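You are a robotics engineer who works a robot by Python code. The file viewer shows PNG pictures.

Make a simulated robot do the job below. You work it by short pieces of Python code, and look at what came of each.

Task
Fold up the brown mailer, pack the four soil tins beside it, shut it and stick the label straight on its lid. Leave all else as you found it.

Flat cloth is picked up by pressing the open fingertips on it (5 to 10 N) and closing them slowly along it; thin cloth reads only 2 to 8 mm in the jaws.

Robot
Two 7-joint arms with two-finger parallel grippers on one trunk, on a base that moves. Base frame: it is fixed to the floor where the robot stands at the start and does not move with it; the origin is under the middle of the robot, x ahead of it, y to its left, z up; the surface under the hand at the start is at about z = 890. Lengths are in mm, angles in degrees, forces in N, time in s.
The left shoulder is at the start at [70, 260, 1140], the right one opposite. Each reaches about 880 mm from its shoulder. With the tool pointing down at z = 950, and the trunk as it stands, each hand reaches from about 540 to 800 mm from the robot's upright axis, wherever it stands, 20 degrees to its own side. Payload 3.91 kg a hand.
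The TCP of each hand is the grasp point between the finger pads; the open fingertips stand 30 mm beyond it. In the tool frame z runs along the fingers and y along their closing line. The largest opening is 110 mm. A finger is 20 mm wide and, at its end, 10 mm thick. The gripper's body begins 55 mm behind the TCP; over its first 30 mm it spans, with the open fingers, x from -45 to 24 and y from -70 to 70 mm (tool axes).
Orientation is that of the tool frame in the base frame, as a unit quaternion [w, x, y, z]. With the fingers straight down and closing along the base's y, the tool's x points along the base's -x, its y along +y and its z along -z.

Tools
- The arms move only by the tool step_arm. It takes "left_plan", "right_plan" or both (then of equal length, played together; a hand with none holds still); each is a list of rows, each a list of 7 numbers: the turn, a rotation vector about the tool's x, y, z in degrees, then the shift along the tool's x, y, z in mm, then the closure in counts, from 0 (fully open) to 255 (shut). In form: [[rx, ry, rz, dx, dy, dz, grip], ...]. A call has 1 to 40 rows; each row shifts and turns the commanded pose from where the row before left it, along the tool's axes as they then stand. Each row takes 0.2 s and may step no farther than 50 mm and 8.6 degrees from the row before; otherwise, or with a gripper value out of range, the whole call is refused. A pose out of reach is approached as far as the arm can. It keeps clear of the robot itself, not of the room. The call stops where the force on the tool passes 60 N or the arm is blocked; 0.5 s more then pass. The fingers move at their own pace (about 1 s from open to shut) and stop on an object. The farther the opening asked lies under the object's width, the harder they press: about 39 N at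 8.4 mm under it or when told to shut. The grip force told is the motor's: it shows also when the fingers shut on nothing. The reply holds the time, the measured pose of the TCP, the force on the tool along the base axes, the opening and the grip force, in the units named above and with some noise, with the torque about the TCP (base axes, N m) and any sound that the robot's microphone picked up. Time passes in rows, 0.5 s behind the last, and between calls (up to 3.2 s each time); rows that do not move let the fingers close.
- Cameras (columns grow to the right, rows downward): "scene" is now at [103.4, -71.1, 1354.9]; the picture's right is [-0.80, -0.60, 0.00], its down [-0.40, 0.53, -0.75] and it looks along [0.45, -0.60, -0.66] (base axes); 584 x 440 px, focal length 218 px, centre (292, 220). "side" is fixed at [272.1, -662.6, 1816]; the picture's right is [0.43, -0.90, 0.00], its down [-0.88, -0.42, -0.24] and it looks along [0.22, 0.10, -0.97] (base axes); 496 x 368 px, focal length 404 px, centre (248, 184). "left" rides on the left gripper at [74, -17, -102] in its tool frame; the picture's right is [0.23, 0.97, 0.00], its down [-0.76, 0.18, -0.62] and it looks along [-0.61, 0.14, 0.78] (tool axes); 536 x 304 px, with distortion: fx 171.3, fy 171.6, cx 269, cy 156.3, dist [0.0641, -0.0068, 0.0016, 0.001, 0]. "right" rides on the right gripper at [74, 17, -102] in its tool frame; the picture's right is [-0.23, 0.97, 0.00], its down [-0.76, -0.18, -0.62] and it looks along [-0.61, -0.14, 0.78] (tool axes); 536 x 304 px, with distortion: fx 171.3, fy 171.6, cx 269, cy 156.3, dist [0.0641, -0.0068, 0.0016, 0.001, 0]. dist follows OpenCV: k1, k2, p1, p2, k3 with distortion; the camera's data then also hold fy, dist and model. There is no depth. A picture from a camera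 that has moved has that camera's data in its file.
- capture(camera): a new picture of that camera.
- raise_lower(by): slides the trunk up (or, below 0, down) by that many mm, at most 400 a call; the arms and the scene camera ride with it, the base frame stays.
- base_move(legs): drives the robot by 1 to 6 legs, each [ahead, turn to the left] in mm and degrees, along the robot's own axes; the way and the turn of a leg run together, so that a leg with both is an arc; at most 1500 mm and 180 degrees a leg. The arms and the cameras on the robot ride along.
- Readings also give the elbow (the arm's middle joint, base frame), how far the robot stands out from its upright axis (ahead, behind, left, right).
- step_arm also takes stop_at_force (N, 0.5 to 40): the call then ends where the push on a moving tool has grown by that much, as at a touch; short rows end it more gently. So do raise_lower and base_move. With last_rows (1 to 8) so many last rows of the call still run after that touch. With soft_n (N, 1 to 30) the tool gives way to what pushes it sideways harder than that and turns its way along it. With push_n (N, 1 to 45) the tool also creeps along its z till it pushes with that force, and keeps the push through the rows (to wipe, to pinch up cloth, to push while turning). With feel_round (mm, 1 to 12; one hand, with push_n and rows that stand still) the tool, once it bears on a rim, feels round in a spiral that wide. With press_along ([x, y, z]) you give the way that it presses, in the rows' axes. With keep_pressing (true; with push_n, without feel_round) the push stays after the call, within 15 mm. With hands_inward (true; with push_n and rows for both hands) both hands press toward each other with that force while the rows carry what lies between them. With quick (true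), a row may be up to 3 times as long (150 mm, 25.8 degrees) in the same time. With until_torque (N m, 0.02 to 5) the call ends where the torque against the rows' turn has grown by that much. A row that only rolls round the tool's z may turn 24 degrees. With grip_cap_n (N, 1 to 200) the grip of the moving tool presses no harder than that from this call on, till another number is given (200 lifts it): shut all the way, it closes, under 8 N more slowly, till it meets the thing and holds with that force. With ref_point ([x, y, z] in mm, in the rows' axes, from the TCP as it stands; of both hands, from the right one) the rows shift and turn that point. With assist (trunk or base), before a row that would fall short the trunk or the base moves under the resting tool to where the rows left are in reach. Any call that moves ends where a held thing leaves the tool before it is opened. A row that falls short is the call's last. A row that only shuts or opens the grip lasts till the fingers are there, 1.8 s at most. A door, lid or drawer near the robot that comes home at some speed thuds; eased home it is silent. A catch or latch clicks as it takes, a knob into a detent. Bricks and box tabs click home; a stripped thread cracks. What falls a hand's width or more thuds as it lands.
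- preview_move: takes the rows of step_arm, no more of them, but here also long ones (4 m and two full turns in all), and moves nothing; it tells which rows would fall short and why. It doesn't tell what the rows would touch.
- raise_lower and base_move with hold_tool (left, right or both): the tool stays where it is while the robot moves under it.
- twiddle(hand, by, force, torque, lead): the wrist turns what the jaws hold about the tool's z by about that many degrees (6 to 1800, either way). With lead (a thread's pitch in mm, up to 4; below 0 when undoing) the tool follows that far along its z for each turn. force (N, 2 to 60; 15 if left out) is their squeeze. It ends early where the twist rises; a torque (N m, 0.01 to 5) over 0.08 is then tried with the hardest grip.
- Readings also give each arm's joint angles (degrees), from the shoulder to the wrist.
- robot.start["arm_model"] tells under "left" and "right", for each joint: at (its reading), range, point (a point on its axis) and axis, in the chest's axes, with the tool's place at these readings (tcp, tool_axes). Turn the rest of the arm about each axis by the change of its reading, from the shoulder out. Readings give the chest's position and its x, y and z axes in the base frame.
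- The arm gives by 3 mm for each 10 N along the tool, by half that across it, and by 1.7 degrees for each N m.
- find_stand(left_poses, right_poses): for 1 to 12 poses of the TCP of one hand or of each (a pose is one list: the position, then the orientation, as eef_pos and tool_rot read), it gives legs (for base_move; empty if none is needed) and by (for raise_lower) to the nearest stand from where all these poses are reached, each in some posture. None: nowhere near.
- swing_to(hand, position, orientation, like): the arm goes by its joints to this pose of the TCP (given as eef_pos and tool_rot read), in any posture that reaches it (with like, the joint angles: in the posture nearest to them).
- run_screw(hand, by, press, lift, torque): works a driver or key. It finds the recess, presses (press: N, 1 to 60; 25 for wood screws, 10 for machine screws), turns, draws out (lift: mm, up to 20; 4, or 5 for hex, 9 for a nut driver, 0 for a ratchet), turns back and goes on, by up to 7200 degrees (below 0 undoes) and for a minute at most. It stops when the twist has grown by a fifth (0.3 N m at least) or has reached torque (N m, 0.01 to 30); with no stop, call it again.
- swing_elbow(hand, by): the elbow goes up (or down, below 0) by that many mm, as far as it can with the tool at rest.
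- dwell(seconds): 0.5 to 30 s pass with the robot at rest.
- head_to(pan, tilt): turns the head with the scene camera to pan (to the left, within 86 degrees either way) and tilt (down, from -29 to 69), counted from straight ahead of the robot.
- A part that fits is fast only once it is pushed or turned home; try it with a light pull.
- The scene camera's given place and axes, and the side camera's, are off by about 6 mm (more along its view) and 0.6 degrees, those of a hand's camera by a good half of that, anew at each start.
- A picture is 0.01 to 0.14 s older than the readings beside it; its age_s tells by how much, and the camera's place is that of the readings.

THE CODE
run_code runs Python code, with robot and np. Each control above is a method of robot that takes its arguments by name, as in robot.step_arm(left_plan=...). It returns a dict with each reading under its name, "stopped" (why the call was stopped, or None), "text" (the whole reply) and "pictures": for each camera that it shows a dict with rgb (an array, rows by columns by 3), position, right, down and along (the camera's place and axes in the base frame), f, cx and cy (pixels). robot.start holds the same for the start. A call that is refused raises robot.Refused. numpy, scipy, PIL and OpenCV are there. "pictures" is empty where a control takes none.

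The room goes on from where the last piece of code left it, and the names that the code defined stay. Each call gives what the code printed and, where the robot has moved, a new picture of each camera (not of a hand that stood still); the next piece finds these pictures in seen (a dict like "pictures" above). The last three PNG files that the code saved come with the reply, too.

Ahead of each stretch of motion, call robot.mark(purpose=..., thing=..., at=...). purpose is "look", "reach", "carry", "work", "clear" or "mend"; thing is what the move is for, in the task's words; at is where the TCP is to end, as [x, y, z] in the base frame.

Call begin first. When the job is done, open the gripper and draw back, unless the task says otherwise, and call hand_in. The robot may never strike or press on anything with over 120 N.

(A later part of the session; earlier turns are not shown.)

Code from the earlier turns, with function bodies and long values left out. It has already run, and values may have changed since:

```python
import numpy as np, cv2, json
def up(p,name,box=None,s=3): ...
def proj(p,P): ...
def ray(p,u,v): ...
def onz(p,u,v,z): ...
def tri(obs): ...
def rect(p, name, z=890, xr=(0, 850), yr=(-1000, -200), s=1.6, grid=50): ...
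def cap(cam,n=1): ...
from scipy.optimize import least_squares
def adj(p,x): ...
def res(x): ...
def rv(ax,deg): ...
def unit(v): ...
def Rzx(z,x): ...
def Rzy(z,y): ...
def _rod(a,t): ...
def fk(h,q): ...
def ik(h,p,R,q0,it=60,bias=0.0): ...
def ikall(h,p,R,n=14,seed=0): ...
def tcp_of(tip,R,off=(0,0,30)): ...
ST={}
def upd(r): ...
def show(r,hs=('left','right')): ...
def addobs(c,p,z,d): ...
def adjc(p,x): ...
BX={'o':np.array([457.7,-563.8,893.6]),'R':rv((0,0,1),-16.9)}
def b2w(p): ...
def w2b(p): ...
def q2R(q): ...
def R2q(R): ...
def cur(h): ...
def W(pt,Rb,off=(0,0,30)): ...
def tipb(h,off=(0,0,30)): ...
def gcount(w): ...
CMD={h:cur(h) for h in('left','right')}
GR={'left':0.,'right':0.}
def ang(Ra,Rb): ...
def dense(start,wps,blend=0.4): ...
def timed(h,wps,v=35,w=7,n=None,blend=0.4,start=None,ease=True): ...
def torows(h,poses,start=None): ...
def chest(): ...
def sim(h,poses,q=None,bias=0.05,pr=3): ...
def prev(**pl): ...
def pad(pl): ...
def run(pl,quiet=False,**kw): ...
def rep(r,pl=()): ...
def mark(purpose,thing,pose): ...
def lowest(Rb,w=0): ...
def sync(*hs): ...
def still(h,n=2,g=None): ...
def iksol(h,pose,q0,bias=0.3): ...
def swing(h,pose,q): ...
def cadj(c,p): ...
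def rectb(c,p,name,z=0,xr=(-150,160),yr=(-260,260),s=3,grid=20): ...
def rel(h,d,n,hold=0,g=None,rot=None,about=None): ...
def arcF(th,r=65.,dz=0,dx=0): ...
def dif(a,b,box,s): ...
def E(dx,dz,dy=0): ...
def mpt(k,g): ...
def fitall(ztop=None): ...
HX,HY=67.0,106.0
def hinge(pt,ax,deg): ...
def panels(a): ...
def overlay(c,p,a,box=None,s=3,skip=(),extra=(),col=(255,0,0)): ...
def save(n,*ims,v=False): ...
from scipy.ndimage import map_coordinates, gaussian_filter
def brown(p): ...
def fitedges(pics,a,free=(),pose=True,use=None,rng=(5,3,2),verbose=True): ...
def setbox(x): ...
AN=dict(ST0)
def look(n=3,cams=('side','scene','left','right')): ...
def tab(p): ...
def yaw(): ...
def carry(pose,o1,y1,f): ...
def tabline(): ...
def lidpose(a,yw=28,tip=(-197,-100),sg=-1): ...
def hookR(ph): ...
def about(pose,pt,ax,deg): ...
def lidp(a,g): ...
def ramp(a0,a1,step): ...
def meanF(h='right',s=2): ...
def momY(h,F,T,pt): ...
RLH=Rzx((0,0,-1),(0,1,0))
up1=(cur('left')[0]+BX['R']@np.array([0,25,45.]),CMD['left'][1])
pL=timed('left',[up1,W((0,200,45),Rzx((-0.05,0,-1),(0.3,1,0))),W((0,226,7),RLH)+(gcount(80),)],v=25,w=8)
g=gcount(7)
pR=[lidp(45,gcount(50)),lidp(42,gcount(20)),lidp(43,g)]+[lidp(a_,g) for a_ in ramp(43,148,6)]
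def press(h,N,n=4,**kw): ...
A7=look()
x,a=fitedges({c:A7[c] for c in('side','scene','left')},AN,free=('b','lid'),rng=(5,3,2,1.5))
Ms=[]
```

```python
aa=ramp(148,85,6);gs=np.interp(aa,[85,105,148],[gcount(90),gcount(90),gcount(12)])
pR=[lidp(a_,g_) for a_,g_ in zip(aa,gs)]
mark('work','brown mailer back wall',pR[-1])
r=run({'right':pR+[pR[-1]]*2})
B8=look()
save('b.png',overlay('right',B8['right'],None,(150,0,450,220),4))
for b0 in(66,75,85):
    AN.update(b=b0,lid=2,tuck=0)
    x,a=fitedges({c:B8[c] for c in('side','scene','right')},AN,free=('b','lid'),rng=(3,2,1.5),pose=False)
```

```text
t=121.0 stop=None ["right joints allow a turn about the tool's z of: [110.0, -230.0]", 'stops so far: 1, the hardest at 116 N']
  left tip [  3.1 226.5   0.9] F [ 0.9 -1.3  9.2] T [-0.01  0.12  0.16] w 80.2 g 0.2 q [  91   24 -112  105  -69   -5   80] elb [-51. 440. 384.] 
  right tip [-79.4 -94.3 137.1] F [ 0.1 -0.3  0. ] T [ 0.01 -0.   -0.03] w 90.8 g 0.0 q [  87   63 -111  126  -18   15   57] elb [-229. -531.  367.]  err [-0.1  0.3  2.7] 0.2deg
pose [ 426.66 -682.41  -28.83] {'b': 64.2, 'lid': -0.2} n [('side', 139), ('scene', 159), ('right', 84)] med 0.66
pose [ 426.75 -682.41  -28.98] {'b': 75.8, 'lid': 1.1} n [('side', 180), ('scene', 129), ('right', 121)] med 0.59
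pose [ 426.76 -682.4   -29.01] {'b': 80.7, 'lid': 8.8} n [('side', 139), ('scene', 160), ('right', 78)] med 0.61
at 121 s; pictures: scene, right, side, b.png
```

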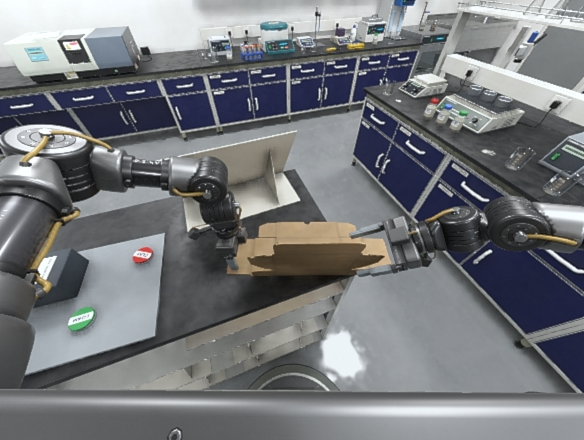

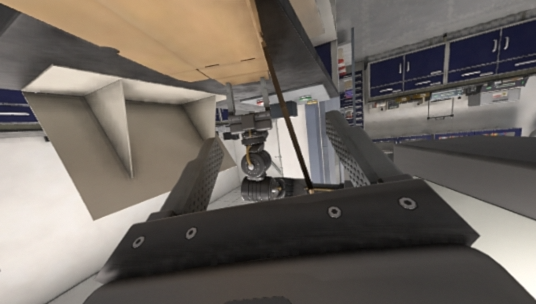

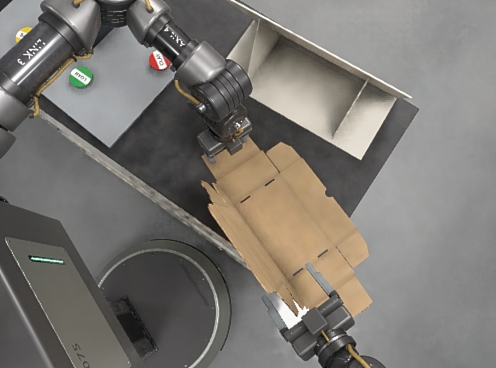

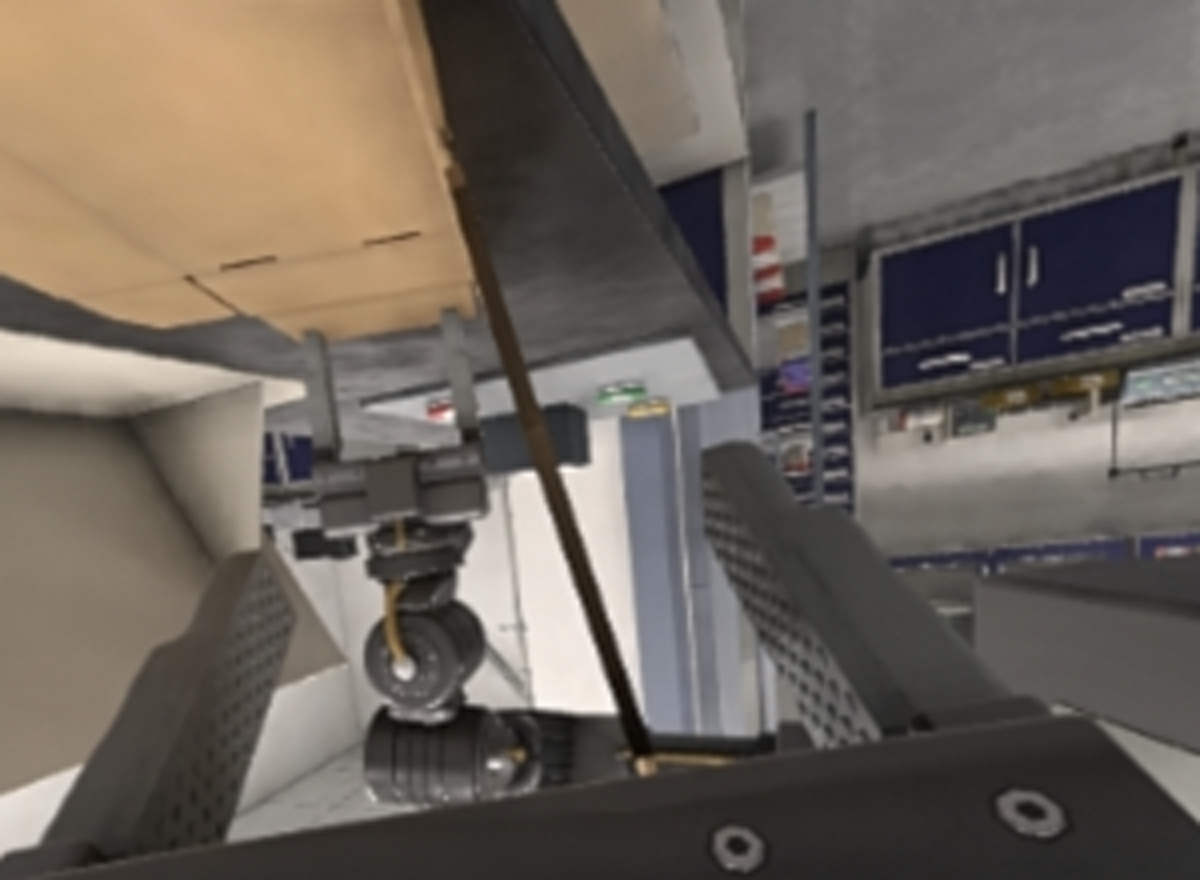

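```python
def fitedges(pics,a,free=(),pose=True,use=None,rng=(5,3,2),verbose=True):
    a=dict(a);o0=BX['o'].copy();base=np.r_[o0[:2],yaw(),[a[k] for k in free]];act=np.arange(len(base))[(0 if pose else 3):]
    def full(d): x=base.copy();x[act]+=d;return x
    def pts(x):
        b=dict(a);b.update(zip(free,x[3:]));R=rv((0,0,1),x[2]);o=np.r_[x[:2],o0[2]];A=[];B=[]
        for k,poly in panels(b).items():
            if k.startswith('slot') or(use and k not in use):continue
            for U,V in zip(poly,np.roll(poly,-1,0)):
                L=np.linalg.norm(U-V);n=int(round(L,3)/6);t=((np.arange(n)+.5)/max(n,1))[:,None]
                if n:A.append(U+(V-U)*t);B.append(U+(V-U)*(t+1/L))
        return o+np.vstack(A)@R.T,o+np.vstack(B)@R.T
    Q={c:cadj(c,p) for c,p in pics.items()};BR={c:gaussian_filter(brown(p),0.5) for c,p in pics.items()};d=np.zeros(len(act))
    for rg in rng:
        A,B=pts(full(d));M=[]
        for c in pics:
            ua=proj(Q[c],A);t=proj(Q[c],B)-ua;t/=np.linalg.norm(t,axis=1)[:,None]+1e-9;nn=np.stack([-t[:,1],t[:,0]],1)
            H,Wd=BR[c].shape;ok=np.isfinite(ua).all(1)&(ua[:,0]>6)&(ua[:,0]<Wd-6)&(ua[:,1]>6)&(ua[:,1]<H-6)
            ds=np.arange(-rg-1.5,rg+1.51,0.25);idx=[];tg=[]
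            for i in np.where(ok)[0]:
                pr=map_coordinates(BR[c],[ua[i,1]+nn[i,1]*ds-.5,ua[i,0]+nn[i,0]*ds-.5],order=1)
                lo,hi=sorted((pr[0],pr[-1]))
                if hi<28 or lo>15:continue
                g=(pr>(lo+hi)/2);j=np.where(g[1:]!=g[:-1])[0]
                if len(j)!=1:continue
                j=j[0];e=ds[j]+0.25*((lo+hi)/2-pr[j])/(pr[j+1]-pr[j]);idx.append(i);tg.append(ua[i]+nn[i]*e)
            if idx:M.append((c,np.array(idx),np.array(tg),nn[idx]))
        def res(d):
            A,_=pts(full(d-100));r=[np.nan_to_num(((proj(Q[c],A[i])-tg)*nn).sum(1))/0.5 for c,i,tg,nn in M]
            return np.r_[np.concatenate(r),(d-100)/30]
        s=least_squares(res,d+100,loss='cauchy',diff_step=1e-4);d=s.x-100
    x=full(d);a.update({k:round(float(v),1) for k,v in zip(free,x[3:])})
    if verbose:print('pose',x[:3].round(2),{k:a[k] for k in free},'n',[(c,len(i)) for c,i,_,_ in M],'med',np.median(np.abs(s.fun)).round(2))
    return x[:3],a
AN.update(b=76,lid=1,tuck=0)
x,a=fitedges({c:B8[c] for c in('side','scene')},AN,free=('b',),rng=(3,2,1.5));setbox(x)
aa=ramp(85,164,6);gs=np.interp(aa,[85,110,170],[gcount(80),gcount(8),gcount(8)])
pR=[lidp(a_,g_) for a_,g_ in zip(aa,gs)]
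prev(right=pR)
mark('work','brown mailer back wall',pR[-1])
r=run({'right':pR+[pR[-1]]*6})
A7=look()
AN.update(b=156,lid=10,tuck=0)
x,a=fitedges({c:A7[c] for c in('side','scene')},AN,free=('b','lid'),rng=(5,3,2,1.5))
save('a.png',overlay('side',A7['side'],a,(130,120,400,368),3),overlay('scene',A7['scene'],a,(210,160,430,320),3.6))
```

```text
pose [ 425.83 -683.2   -28.85] {'b': 76.0} n [('side', 186), ('scene', 170)] med 0.63
every row is in reach
t=125.7 stop=None ["right joints allow a turn about the tool's z of: [30.0, -310.0]", 'stops so far: 1, the hardest at 116 N']
  left tip [  0.5 225.9   0.9] F [ 0.8 -0.8  8.8] T [0.   0.14 0.12] w 80.1 g 0.1 q [  91   24 -112  105  -69   -5   80] elb [-54. 439. 384.] 
  right tip [ 66.  -96.2  43.6] F [-0.4  1.5  4.5] T [0.17 0.23 0.06] w 8.9 g 6.6 q [  70   16 -119   27  -24  103  106] elb [ -81. -285.  246.]  err [ 0.7 -1.   5.5] 0.5deg
pose [ 425.56 -682.87  -28.44] {'b': 143.4, 'lid': 35.7} n [('side', 273), ('scene', 287)] med 0.52
at 126 s; pictures: scene, right, side, a.png
```

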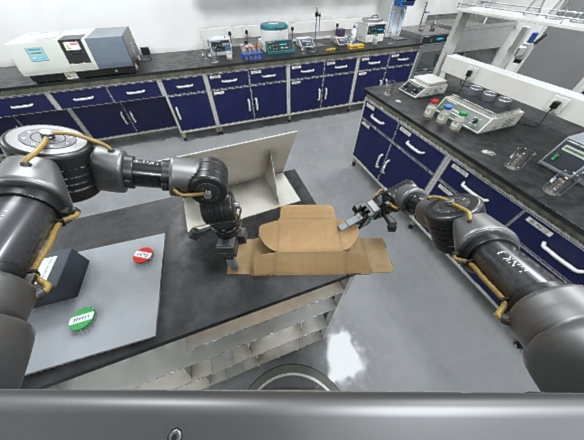

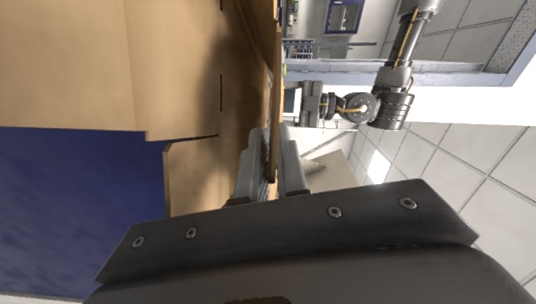

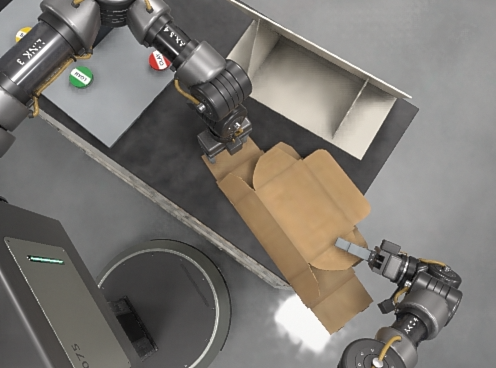

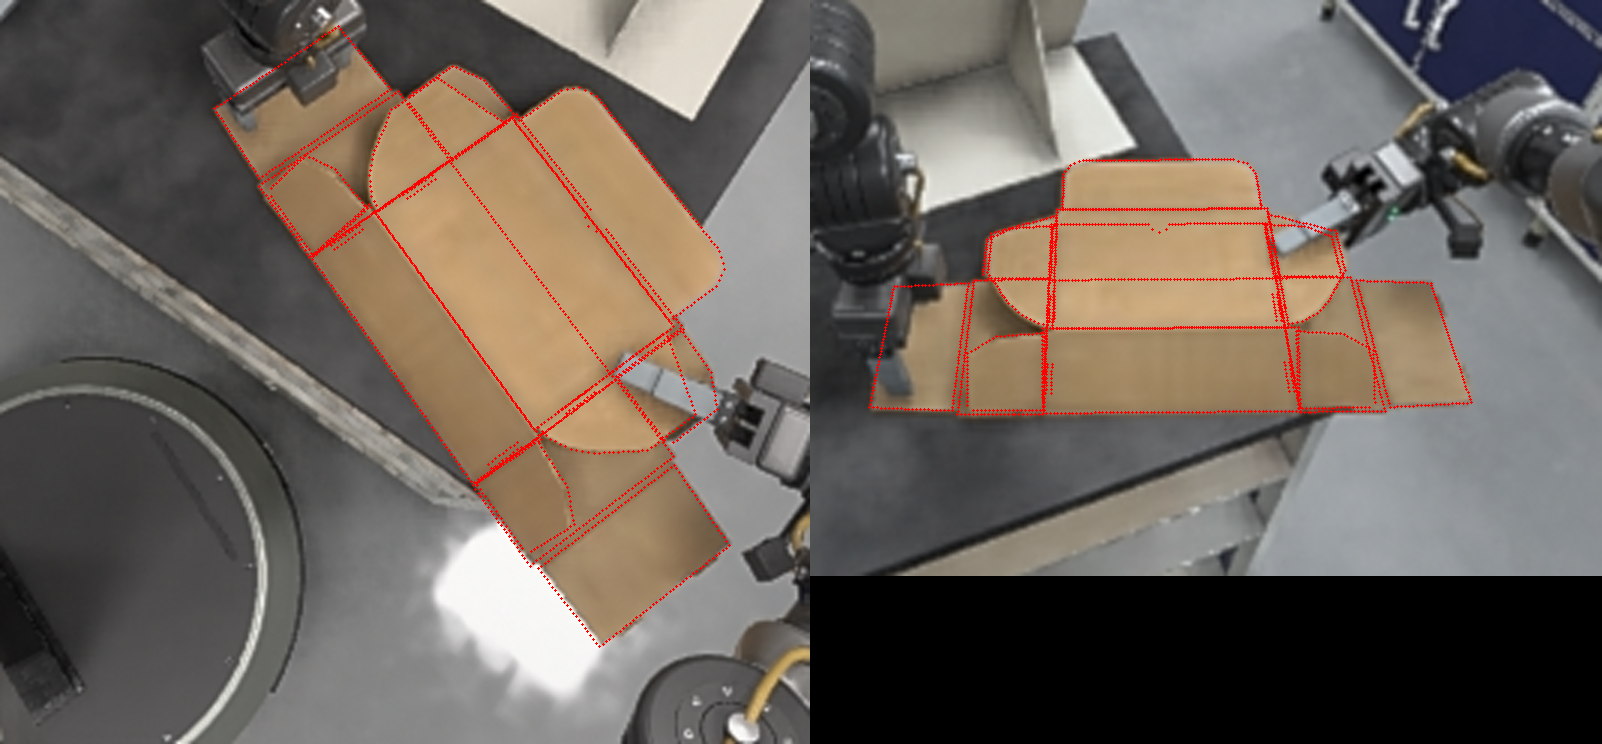

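```python
setbox(x)
r=run({'right':[lidp(a_,gcount(8)) for a_ in(162,158,155,154)]},quiet=True)
r=robot.dwell(seconds=15);upd(r)
A7=look(cams=('side','scene'))
AN.update(b=142,lid=18,tuck=0)
x,a=fitedges(A7,AN,free=('b','lid'),rng=(5,3,2,1.5))
aa=ramp(154,92,6);gs=np.interp(aa,[85,105,148],[gcount(100),gcount(100),gcount(12)])
pR=[lidp(a_,g_) for a_,g_ in zip(aa,gs)]
r=run({'right':pR+[pR[-1]]*2})
B8=look()
save('b.png',overlay('right',B8['right'],None,(150,0,450,220),4))
for b0,l0 in((76,8),(82,8),(88,8),(78,15)):
    AN.update(b=b0,lid=l0,tuck=0)
    x,a=fitedges({c:B8[c] for c in('side','scene','right')},AN,free=('b','lid'),rng=(3,2,1.5),pose=False)
```

```text
pose [ 425.72 -682.59  -28.39] {'b': 143.9, 'lid': 26.5} n [('side', 267), ('scene', 276)] med 0.48
Traceback (most recent call last):
  File "code54", line 10, in <module>
    r=run({'right':pR+[pR[-1]]*2})
  File "code10", line 62, in run
    pl=pad(pl);r=robot.step_arm(**{h+'_plan':torows(h,p) for h,p in pl.items()},**kw);upd(r)
                 ~~~~~~~~~~~~~~^^^^^^^^^^^^^^^^^^^^^^^^^^^^^^^^^^^^^^^^^^^^^^^^^^^^^^
Refused: row 1 steps farther than a row can; nothing moved
at 142 s; pictures: scene, right, side
```

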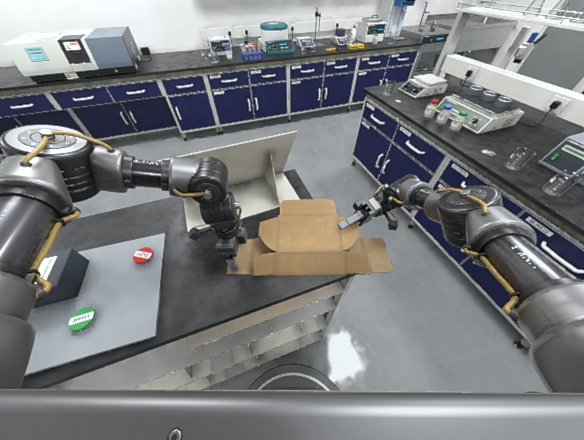

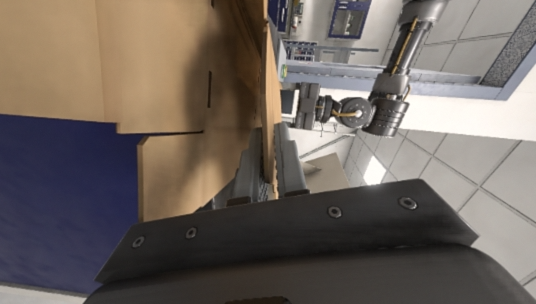

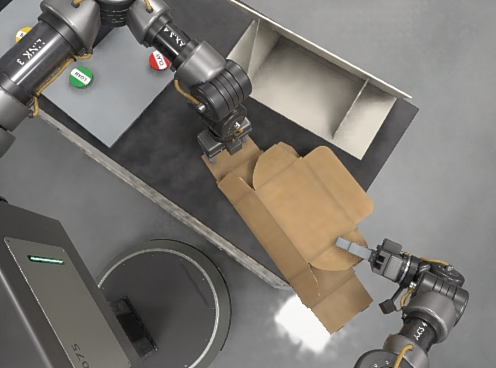

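```python
print(r['text'])
for a_ in(164,162,160,158,154):
    p=lidp(a_,0);print(a_,np.linalg.norm(p[0]-cur('right')[0]).round(1),ang(p[1],cur('right')[1]).round(1),np.linalg.norm(p[0]-CMD['right'][0]).round(1),ang(p[1],CMD['right'][1]).round(1))
print(np.round(torows('right',pR)[:3],1))
```

```text
t: 141.7
left_eef_pos: [535.2, -485.0, 923.0]
left_tool_rot: [0.001, 0.863, 0.505, -0.002]
left_ft_force: [0.0, -0.5, 8.6]
left_mean force: [0.07, -0.9, 8.87]
left_still pressing with: 9
left_wrist_torque: [0.09, 0.1, 0.09]
left_gripper_width: 79.7
left_gripper_force: 0.2
left_joint angles: [90.6, 24.2, -111.7, 104.7, -68.7, -4.8, 80.1]
left_elbow: [590.2, -272.8, 1273.6]
right_eef_pos: [436.3, -827.2, 949.2]
right_tool_rot: [0.098, -0.109, 0.751, 0.643]
right_ft_force: [0.3, 1.4, 2.0]
right_mean force: [-0.35, 1.0, 2.38]
right_wrist_torque: [0.12, 0.08, -0.02]
right_gripper_width: 8.6
right_gripper_force: 2.1
right_joint angles: [72.6, 18.2, -118.3, 34.1, -26.5, 98.8, 101.9]
right_elbow: [213.2, -913.2, 1157.7]
trunk travel left (down, up): [-793.0, 147.0]
robot x, y, heading: [26.7, -395.8, -30.0]
stands out: [726.0, 284.0, 460.0, 427.0]
chest position: [26.2, -398.1, 1283.4]
chest axes: [[0.8667, -0.4988, 0.0008], [0.4988, 0.8667, 0.0002], [-0.0008, 0.0002, 1.0]]
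head pan, tilt: [0.0, 49.9]
stops so far: 1, the hardest at 116 N
164 15.2 3.1 14.8 2.5
162 10.1 1.1 9.6 0.9
160 5.5 1.1 5.0 1.8
158 4.0 3.0 4.0 3.7
154 12.8 7.0 13.1 7.6
[[ 5.10e+00  5.00e-01 -7.80e+00  3.10e+00  1.67e+01  4.20e+00  2.27e+02]
 [ 1.90e+00 -0.00e+00 -3.40e+00  3.00e-01  1.05e+01  2.00e-01  2.27e+02]
 [ 2.80e+00  0.00e+00 -4.90e+00  7.00e-01  1.50e+01  4.00e-01  2.02e+02]]
at 142 s; pictures: none, as the robot has not moved
```

```python
def run(pl,quiet=False,**kw):
    pl=pad(pl);r=robot.step_arm(**{h+'_plan':torows(h,p) for h,p in pl.items()},**kw);upd(r)
    for h,p in pl.items():
        GR[h]=p[-1][2]
        CMD[h]=cur(h) if (r['stopped'] or 'push_n' in kw or 'soft_n' in kw) else (p[-1][0],p[-1][1])
    extra=[l for l in r['text'].split('\n') if any(w in l.lower() for w in('sound','click','heard','thud','short'))]
    if not quiet or r['stopped'] or extra: rep(r,pl)
    return r
def rep(r,pl=()):
    known=('left_','right_','trunk','robot x','stands','chest','head','t:','left joints','right joints','stops so far')
    print('t=%.1f stop=%s'%(r['t'],r['stopped']),[l for l in r['text'].split('\n') if not l.startswith(known) and l!=r['stopped']])
    for h in('left','right'):
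        p,R=cur(h);e=''
        if h in pl:e=' err %s %.1fdeg'%((BX['R'].T@(p-pl[h][-1][0])).round(1),ang(R,pl[h][-1][1]))
        print(' ',h,'tip',tipb(h).round(1),'F',(BX['R'].T@np.array(ST[h+'_ft_force'])).round(1),'T',(BX['R'].T@np.array(ST[h+'_wrist_torque'])).round(2),'w',ST[h+'_gripper_width'],'g',ST[h+'_gripper_force'],'q',np.round(ST[h+'_joint angles']).astype(int),'elb',w2b(ST[h+'_elbow']).round(),e)
aa=ramp(160,92,6);gs=np.interp(aa,[85,105,160],[gcount(100),gcount(100),gcount(16)])
pR=[lidp(a_,g_) for a_,g_ in zip(aa,gs)]
r=run({'right':pR+[pR[-1]]*2})
B8=look()
save('b.png',overlay('right',B8['right'],None,(150,0,450,220),4))
for b0,l0 in((76,8),(82,8),(88,8),(78,15)):
    AN.update(b=b0,lid=l0,tuck=0)
    x,a=fitedges({c:B8[c] for c in('side','scene','right')},AN,free=('b','lid'),rng=(3,2,1.5),pose=False)
```

```text
t=145.0 stop=None []
  left tip [  2.1 226.2   0.9] F [ 0.1 -0.   8.9] T [0.04 0.1  0.04] w 80.1 g 0.2 q [  90   24 -112  105  -69   -5   80] elb [-49. 441. 383.] 
  right tip [-64.  -93.9 135.9] F [-0.3  0.5  0.2] T [0.05 0.01 0.  ] w 99.7 g 0.0 q [  87   60 -109  120  -21   21   63] elb [-213. -518.  371.]  err [-1.4  0.  -1.5] 0.8deg
pose [ 425.56 -682.87  -28.44] {'b': 84.4, 'lid': -5.0} n [('side', 407), ('scene', 134), ('right', 167)] med 0.9
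pose [ 425.56 -682.87  -28.44] {'b': 84.2, 'lid': 1.0} n [('side', 559), ('scene', 130), ('right', 181)] med 0.8
pose [ 425.56 -682.87  -28.44] {'b': 84.3, 'lid': 17.7} n [('side', 371), ('scene', 182), ('right', 234)] med 0.85
pose [ 425.56 -682.87  -28.44] {'b': 84.2, 'lid': 1.1} n [('side', 558), ('scene', 130), ('right', 181)] med 0.8
at 145 s; pictures: scene, right, side, b.png
```

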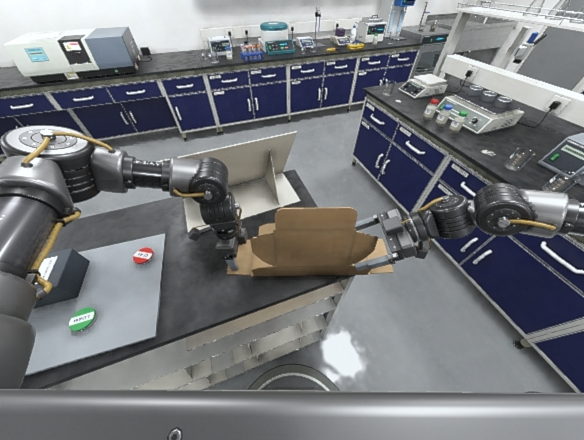

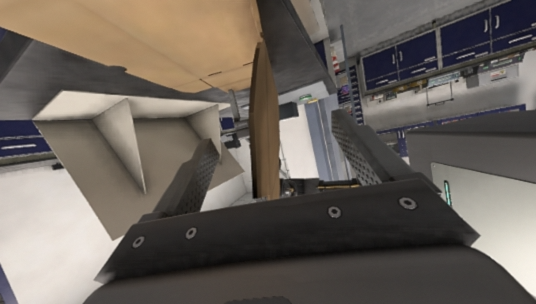

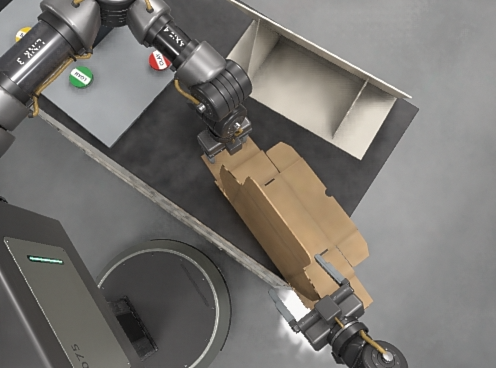

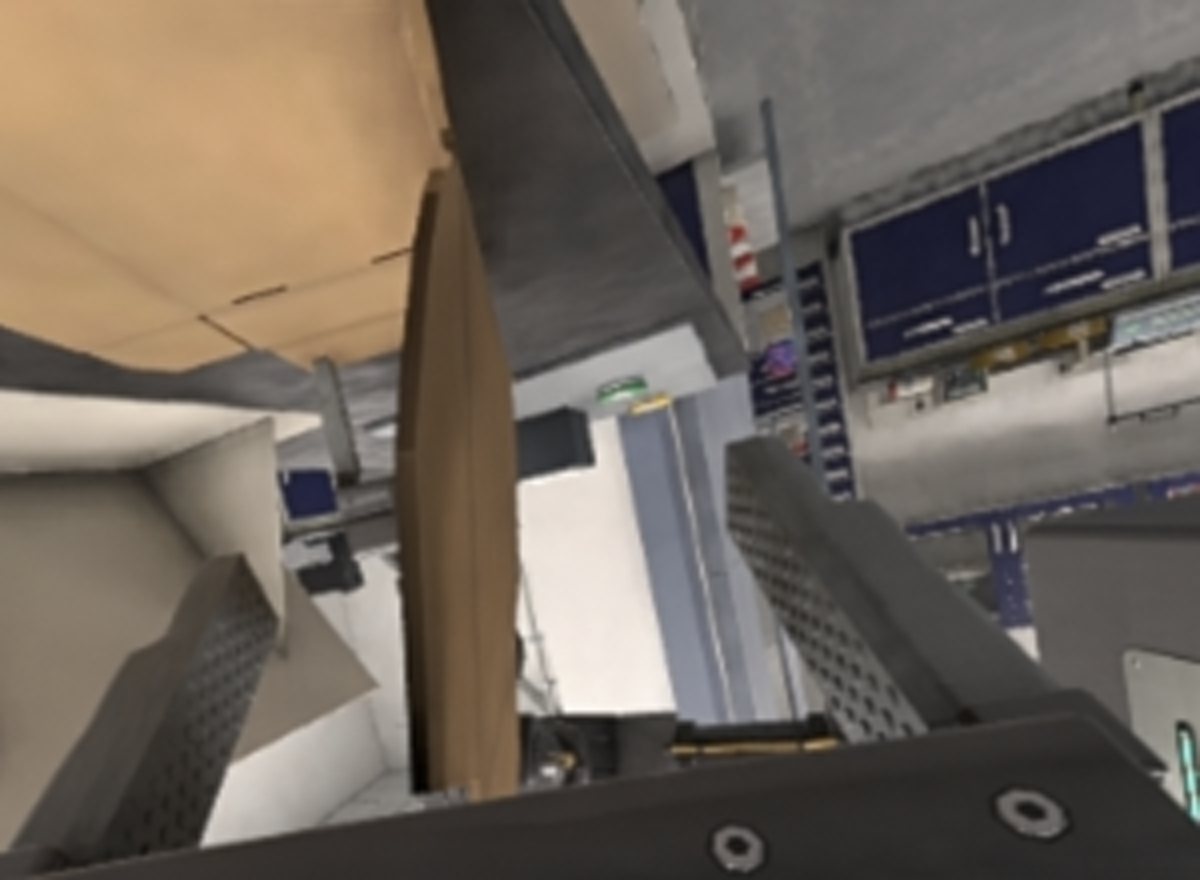

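```python
AN.update(b=84.3,lid=17.7,tuck=0)
x,a=fitedges({c:B8[c] for c in('side','scene','right')},AN,free=('b','lid','dR','tuck'),rng=(2,1.5),pose=False)
save('a.png',overlay('side',B8['side'],a,(180,130,380,345),3.8),overlay('scene',B8['scene'],a,(215,195,405,290),4.4))
save('b.png',overlay('right',B8['right'],a,(100,0,400,220),4))
def lidframe(b,lid):
    return hinge((-HX,0,0),(0,1,0),b)@hinge((-136,0,0),(0,1,0),lid)
def lidgrip(b,lid,g,tip=(-197,-100,-1.5),yw=28):
    T=lidframe(b,lid);z=np.array([np.sin(np.radians(yw)),np.cos(np.radians(yw)),0])
    return W(T[:3,:3]@np.array(tip)+T[:3,3],T[:3,:3]@Rzx(z,(1,0,0)))+(g,)
pA=timed('right',[lidgrip(84.3,17.7,gcount(14))],n=8)
pB=[lidgrip(85,l,255) for l in ramp(17.7,-30,4)]
sim('right',pA+pB);prev(right=pA+pB);
```

```text
pose [ 425.56 -682.87  -28.44] {'b': 84.3, 'lid': 17.7, 'dR': 0.2, 'tuck': 1.3} n [('side', 371), ('scene', 182), ('right', 223)] med 0.83
0 [  85   60 -107  120  -22   22   63] err 0.0 marg 24 elbow [-217. -518.  366.] wr [ -82. -341.  293.]
3 [  81   60 -102  117  -26   26   65] err 0.0 marg 27 elbow [-218. -517.  353.] wr [ -75. -344.  288.]
6 [ 78  59 -98 115 -28  29  67] err 0.0 marg 29 elbow [-218. -515.  343.] wr [ -67. -347.  281.]
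9 [ 75  60 -94 116 -29  27  65] err 0.0 marg 28 elbow [-225. -519.  336.] wr [ -74. -348.  281.]
12 [ 72  64 -92 123 -27  19  55] err 0.0 marg 21 elbow [-248. -531.  330.] wr [-107. -352.  278.]
15 [ 66  67 -90 128 -23  11  43] err 0.0 marg 16 elbow [-272. -541.  322.] wr [-139. -356.  268.]
18 [ 59  70 -88 132 -17   5  29] err 0.0 marg 12 elbow [-294. -548.  312.] wr [-171. -360.  250.]
21 [ 54  71 -87 134 -12   2  18] err 0.0 marg 10 elbow [-309. -551.  303.] wr [-191. -362.  233.]
every row is in reach
at 145 s; pictures: scene, side, a.png, b.png
```

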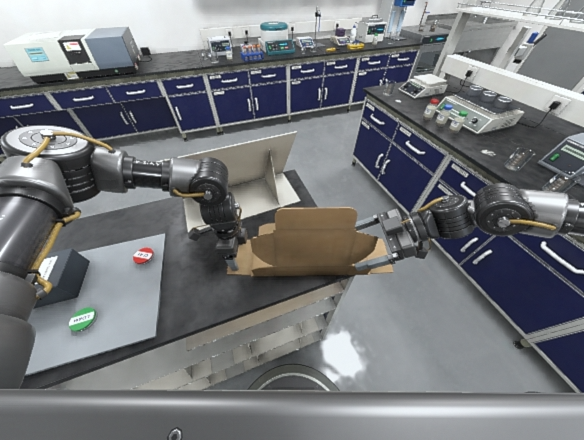

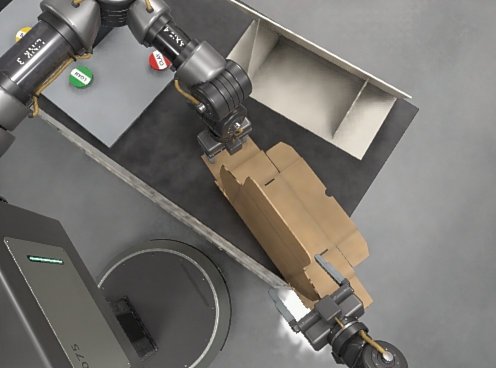

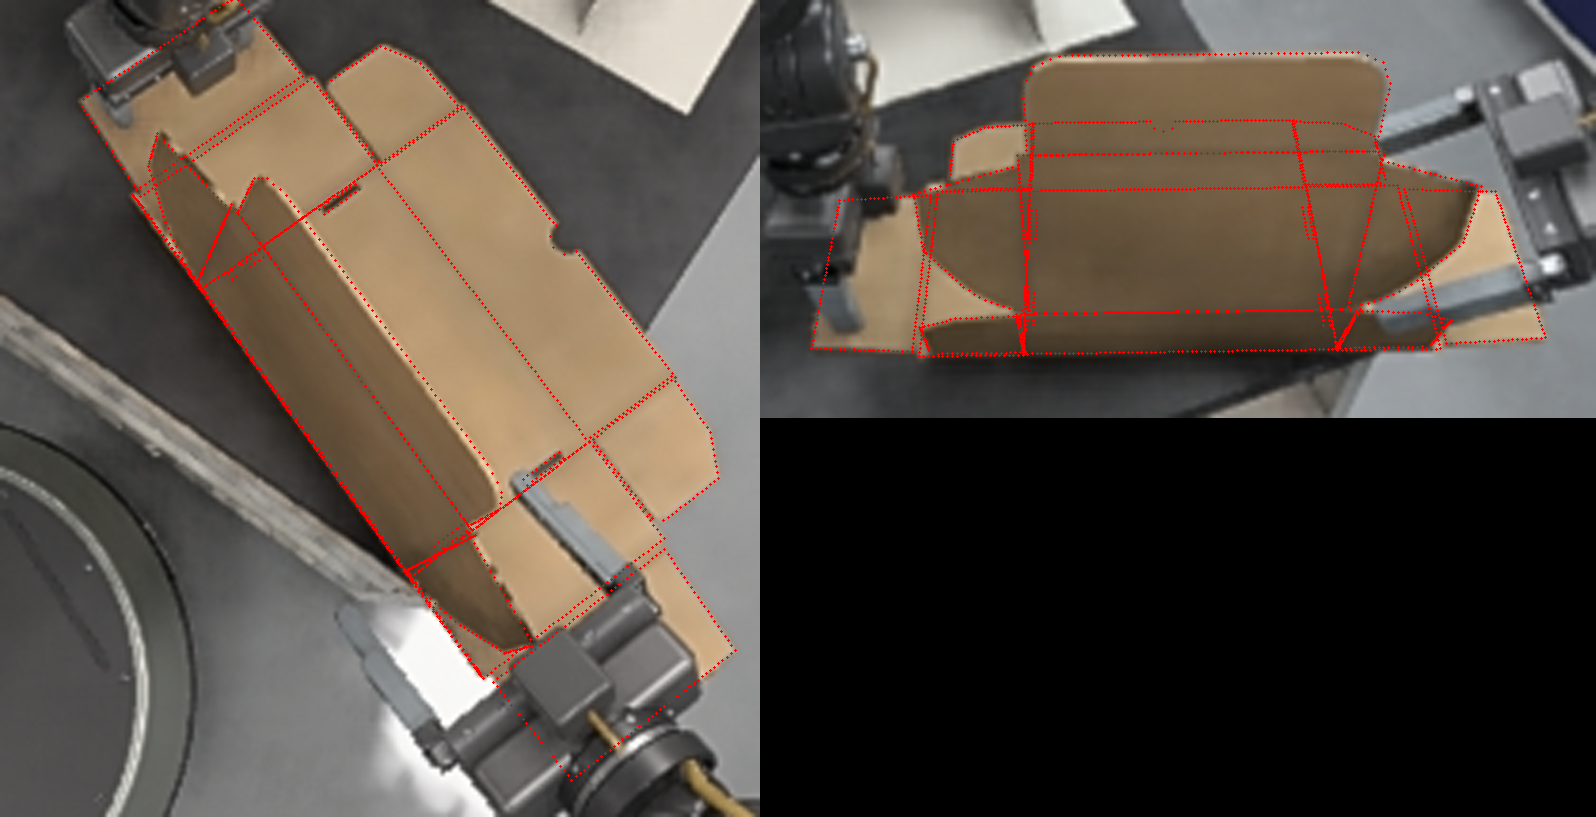

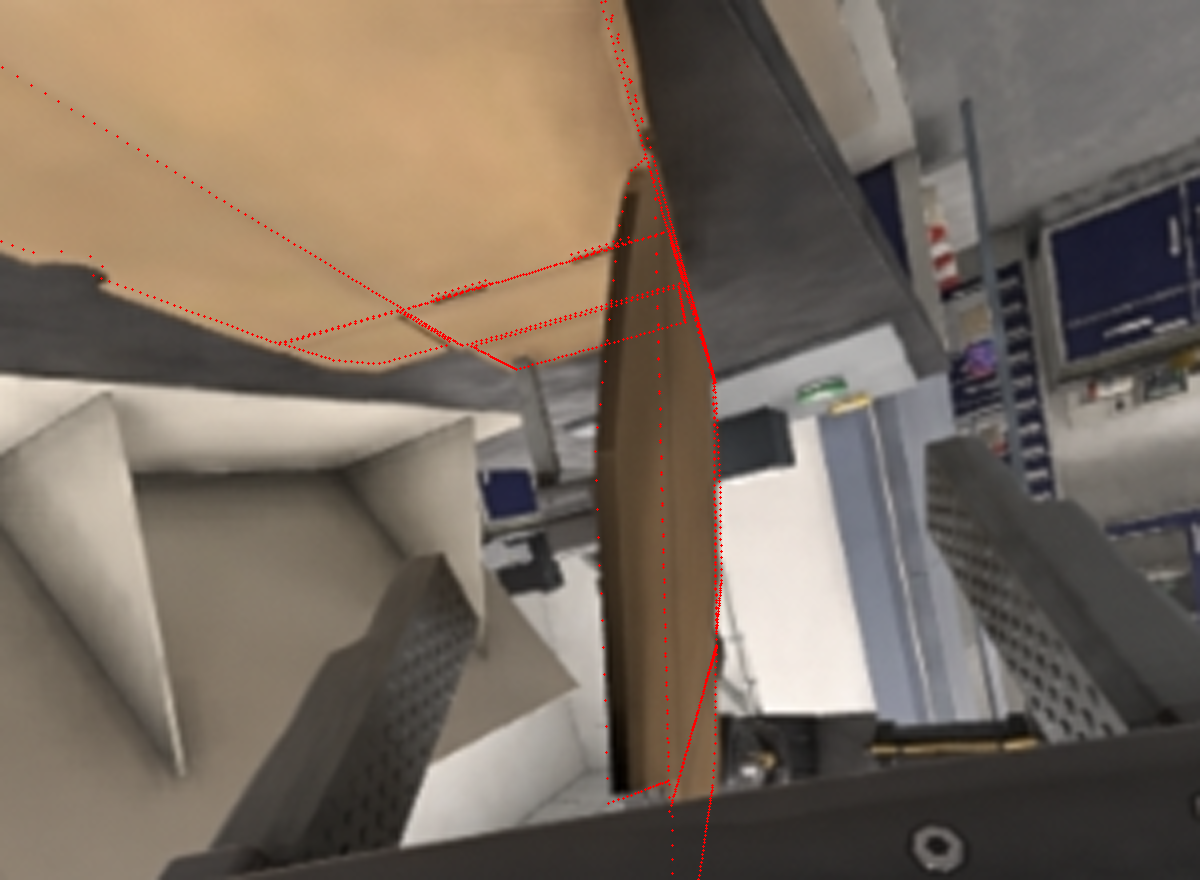

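```python
AN.update(a)
mark('work','brown mailer lid',pB[-1])
r=run({'right':pA},quiet=True)
r=press('left',14,n=2,quiet=True)
r=run({'right':still('right',2,255)},grip_cap_n=15)
pB=[lidgrip(84.3+(17.7-l)*0.04,l,255) for l in ramp(17.7,-30,3.5)]
r=run({'right':pB+[pB[-1]]*3},stop_at_force=12)
B8=look()
AN.update(b=82,lid=-25)
x,a=fitedges({c:B8[c] for c in('side','scene')},AN,free=('b','lid'),rng=(5,3,2,1.5))
save('a.png',overlay('side',B8['side'],a,(150,130,380,355),3.6),overlay('scene',B8['scene'],a,(215,205,405,330),4.2))
save('b.png',overlay('right',B8['right'],a,(100,0,400,220),4))
```

```text
t=150.4 stop=None []
  left tip [  2.  226.1   0.8] F [-1.1  2.  14.1] T [0.05 0.15 0.03] w 80.1 g 0.1 q [  90   24 -112  104  -69   -5   80] elb [-51. 437. 384.] 
  right tip [-63.3 -98.4 127.8] F [ 0.   0.6 -0.6] T [-0.03 -0.11 -0.02] w 2.7 g 17.9 q [  86   58 -110  115  -20   29   69] elb [-207. -510.  367.]  err [-0.9  1.6 -0.7] 0.6deg
t=154.4 stop=None []
  left tip [  2.5 225.7   0.8] F [ 1.2  0.5 13. ] T [0.09 0.19 0.28] w 80.2 g 0.0 q [  90   24 -112  104  -69   -5   80] elb [-50. 437. 382.] 
  right tip [-109.6 -101.2  117.2] F [-3.7 -0.2  2.4] T [0.05 0.32 0.08] w 2.7 g 17.8 q [  73   70 -111  134   -4    2   20] elb [-282. -547.  336.]  err [-2.7 -1.2 -1.4] 0.3deg
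pose [ 430.86 -685.42  -27.75] {'b': 79.3, 'lid': -23.8} n [('side', 228), ('scene', 201)] med 0.45
at 154 s; pictures: scene, right, side, a.png, b.png
```

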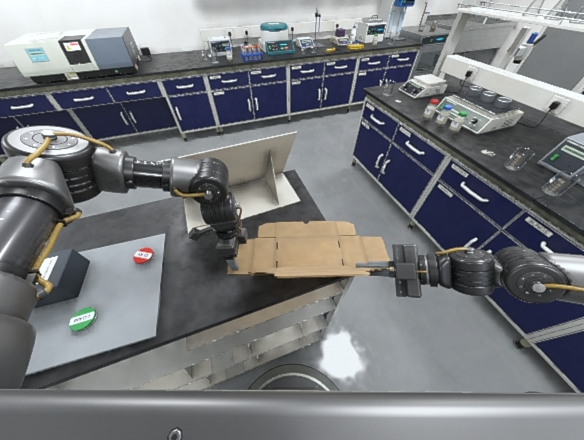

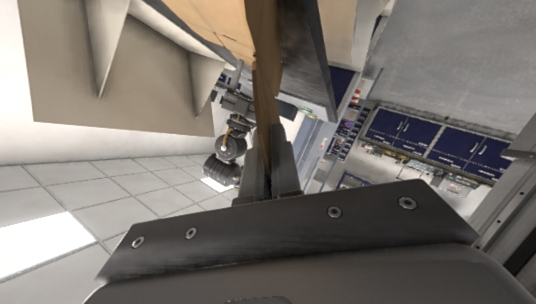

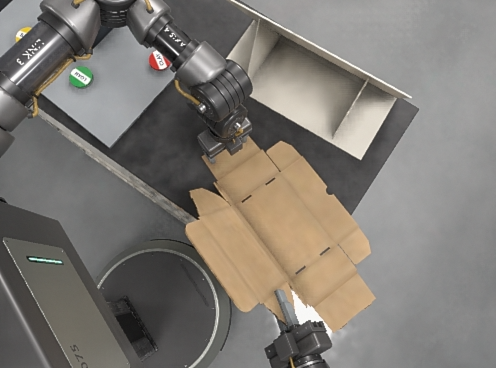

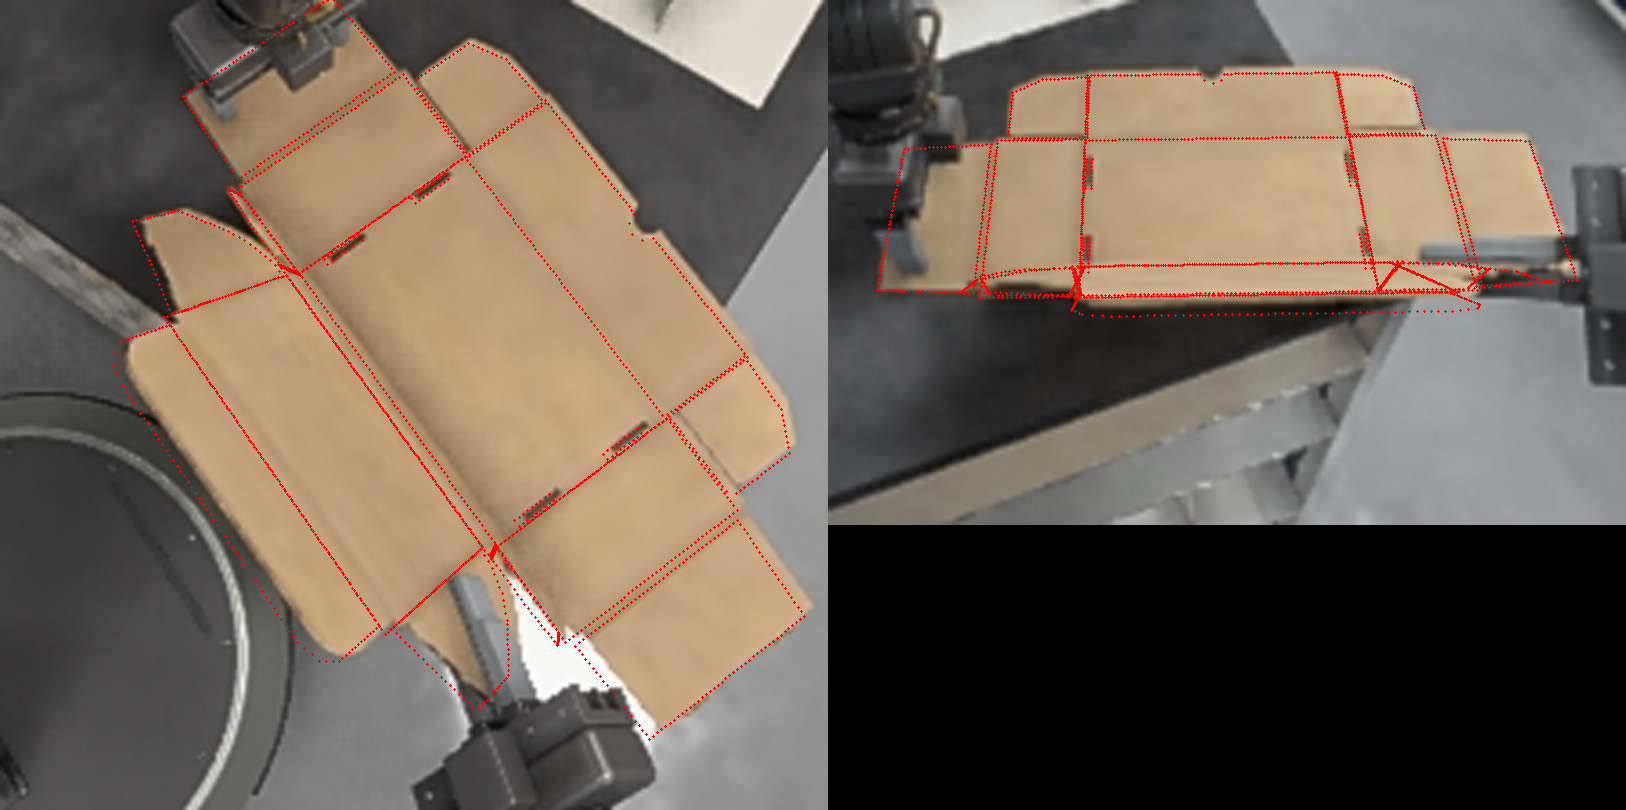

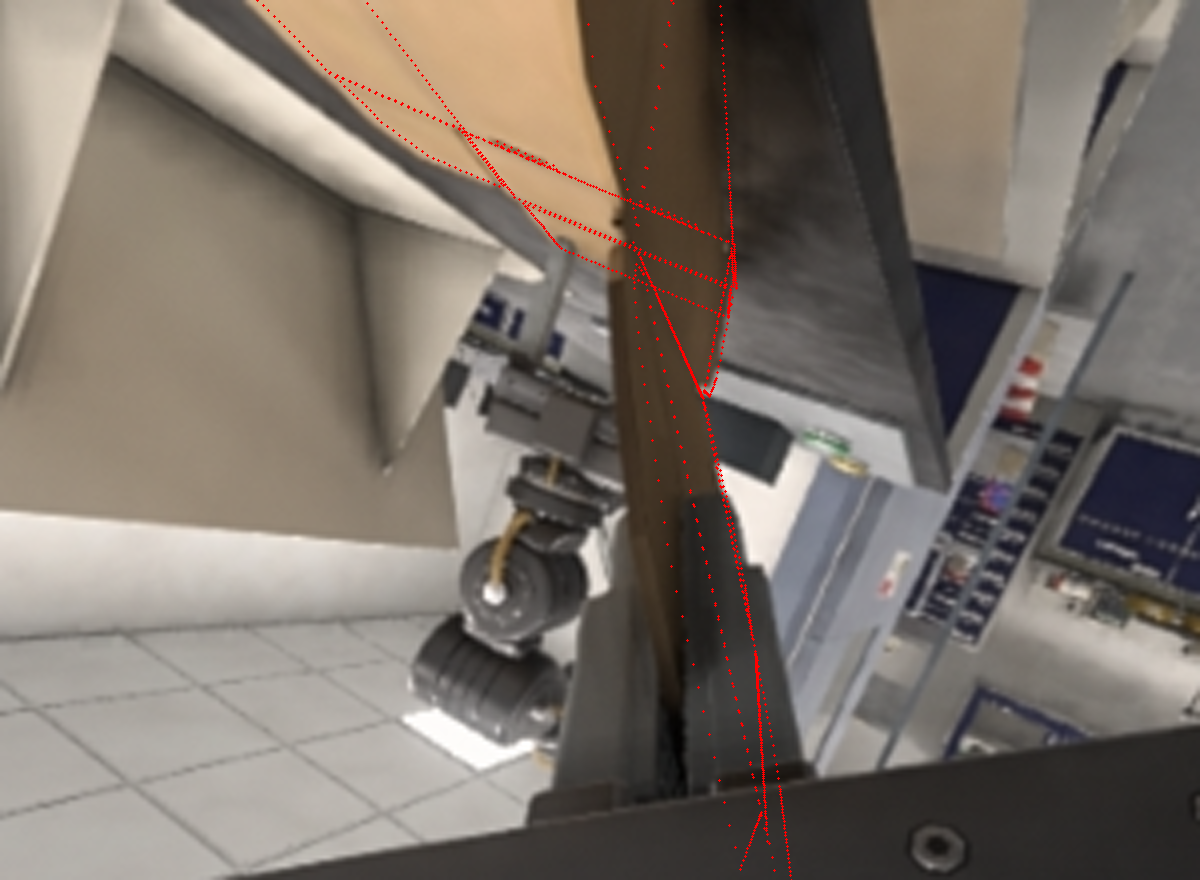

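```python
setbox([428.5,-684,-27.9])
mark('clear','brown mailer lid',lidgrip(84,-8,0))
pR=timed('right',[lidgrip(84,-8,gcount(70))],n=6)
r=run({'right':pR+[pR[-1]]*2})
B8=look()
for l0 in(-15,-8,0):
    AN.update(b=82,lid=l0)
    x,a=fitedges({c:B8[c] for c in('side','scene')},AN,free=('b','lid'),rng=(3,2,1.5))
save('b.png',overlay('right',B8['right'],None,(100,0,400,220),4))
```

```text
t=156.1 stop=None []
  left tip [  1.5 225.3   0.8] F [-0.4  1.5 13.7] T [0.09 0.15 0.27] w 80.2 g 0.1 q [  91   24 -112  104  -69   -5   80] elb [-49. 437. 382.] 
  right tip [-90.7 -99.5 126.4] F [0.2 0.1 0.5] T [ 0.    0.06 -0.03] w 70.5 g 0.2 q [  83   66 -111  128  -14   12   44] elb [-260. -536.  354.]  err [-0.5  0.5 -1. ] 0.8deg
pose [ 430.84 -685.32  -27.61] {'b': 63.8, 'lid': 7.6} n [('side', 187), ('scene', 187)] med 0.56
pose [ 430.68 -685.41  -27.62] {'b': 76.5, 'lid': -1.9} n [('side', 144), ('scene', 156)] med 0.56
pose [ 430.75 -685.28  -27.63] {'b': 70.0, 'lid': 17.5} n [('side', 157), ('scene', 168)] med 0.54
at 156 s; pictures: scene, right, side, b.png
```

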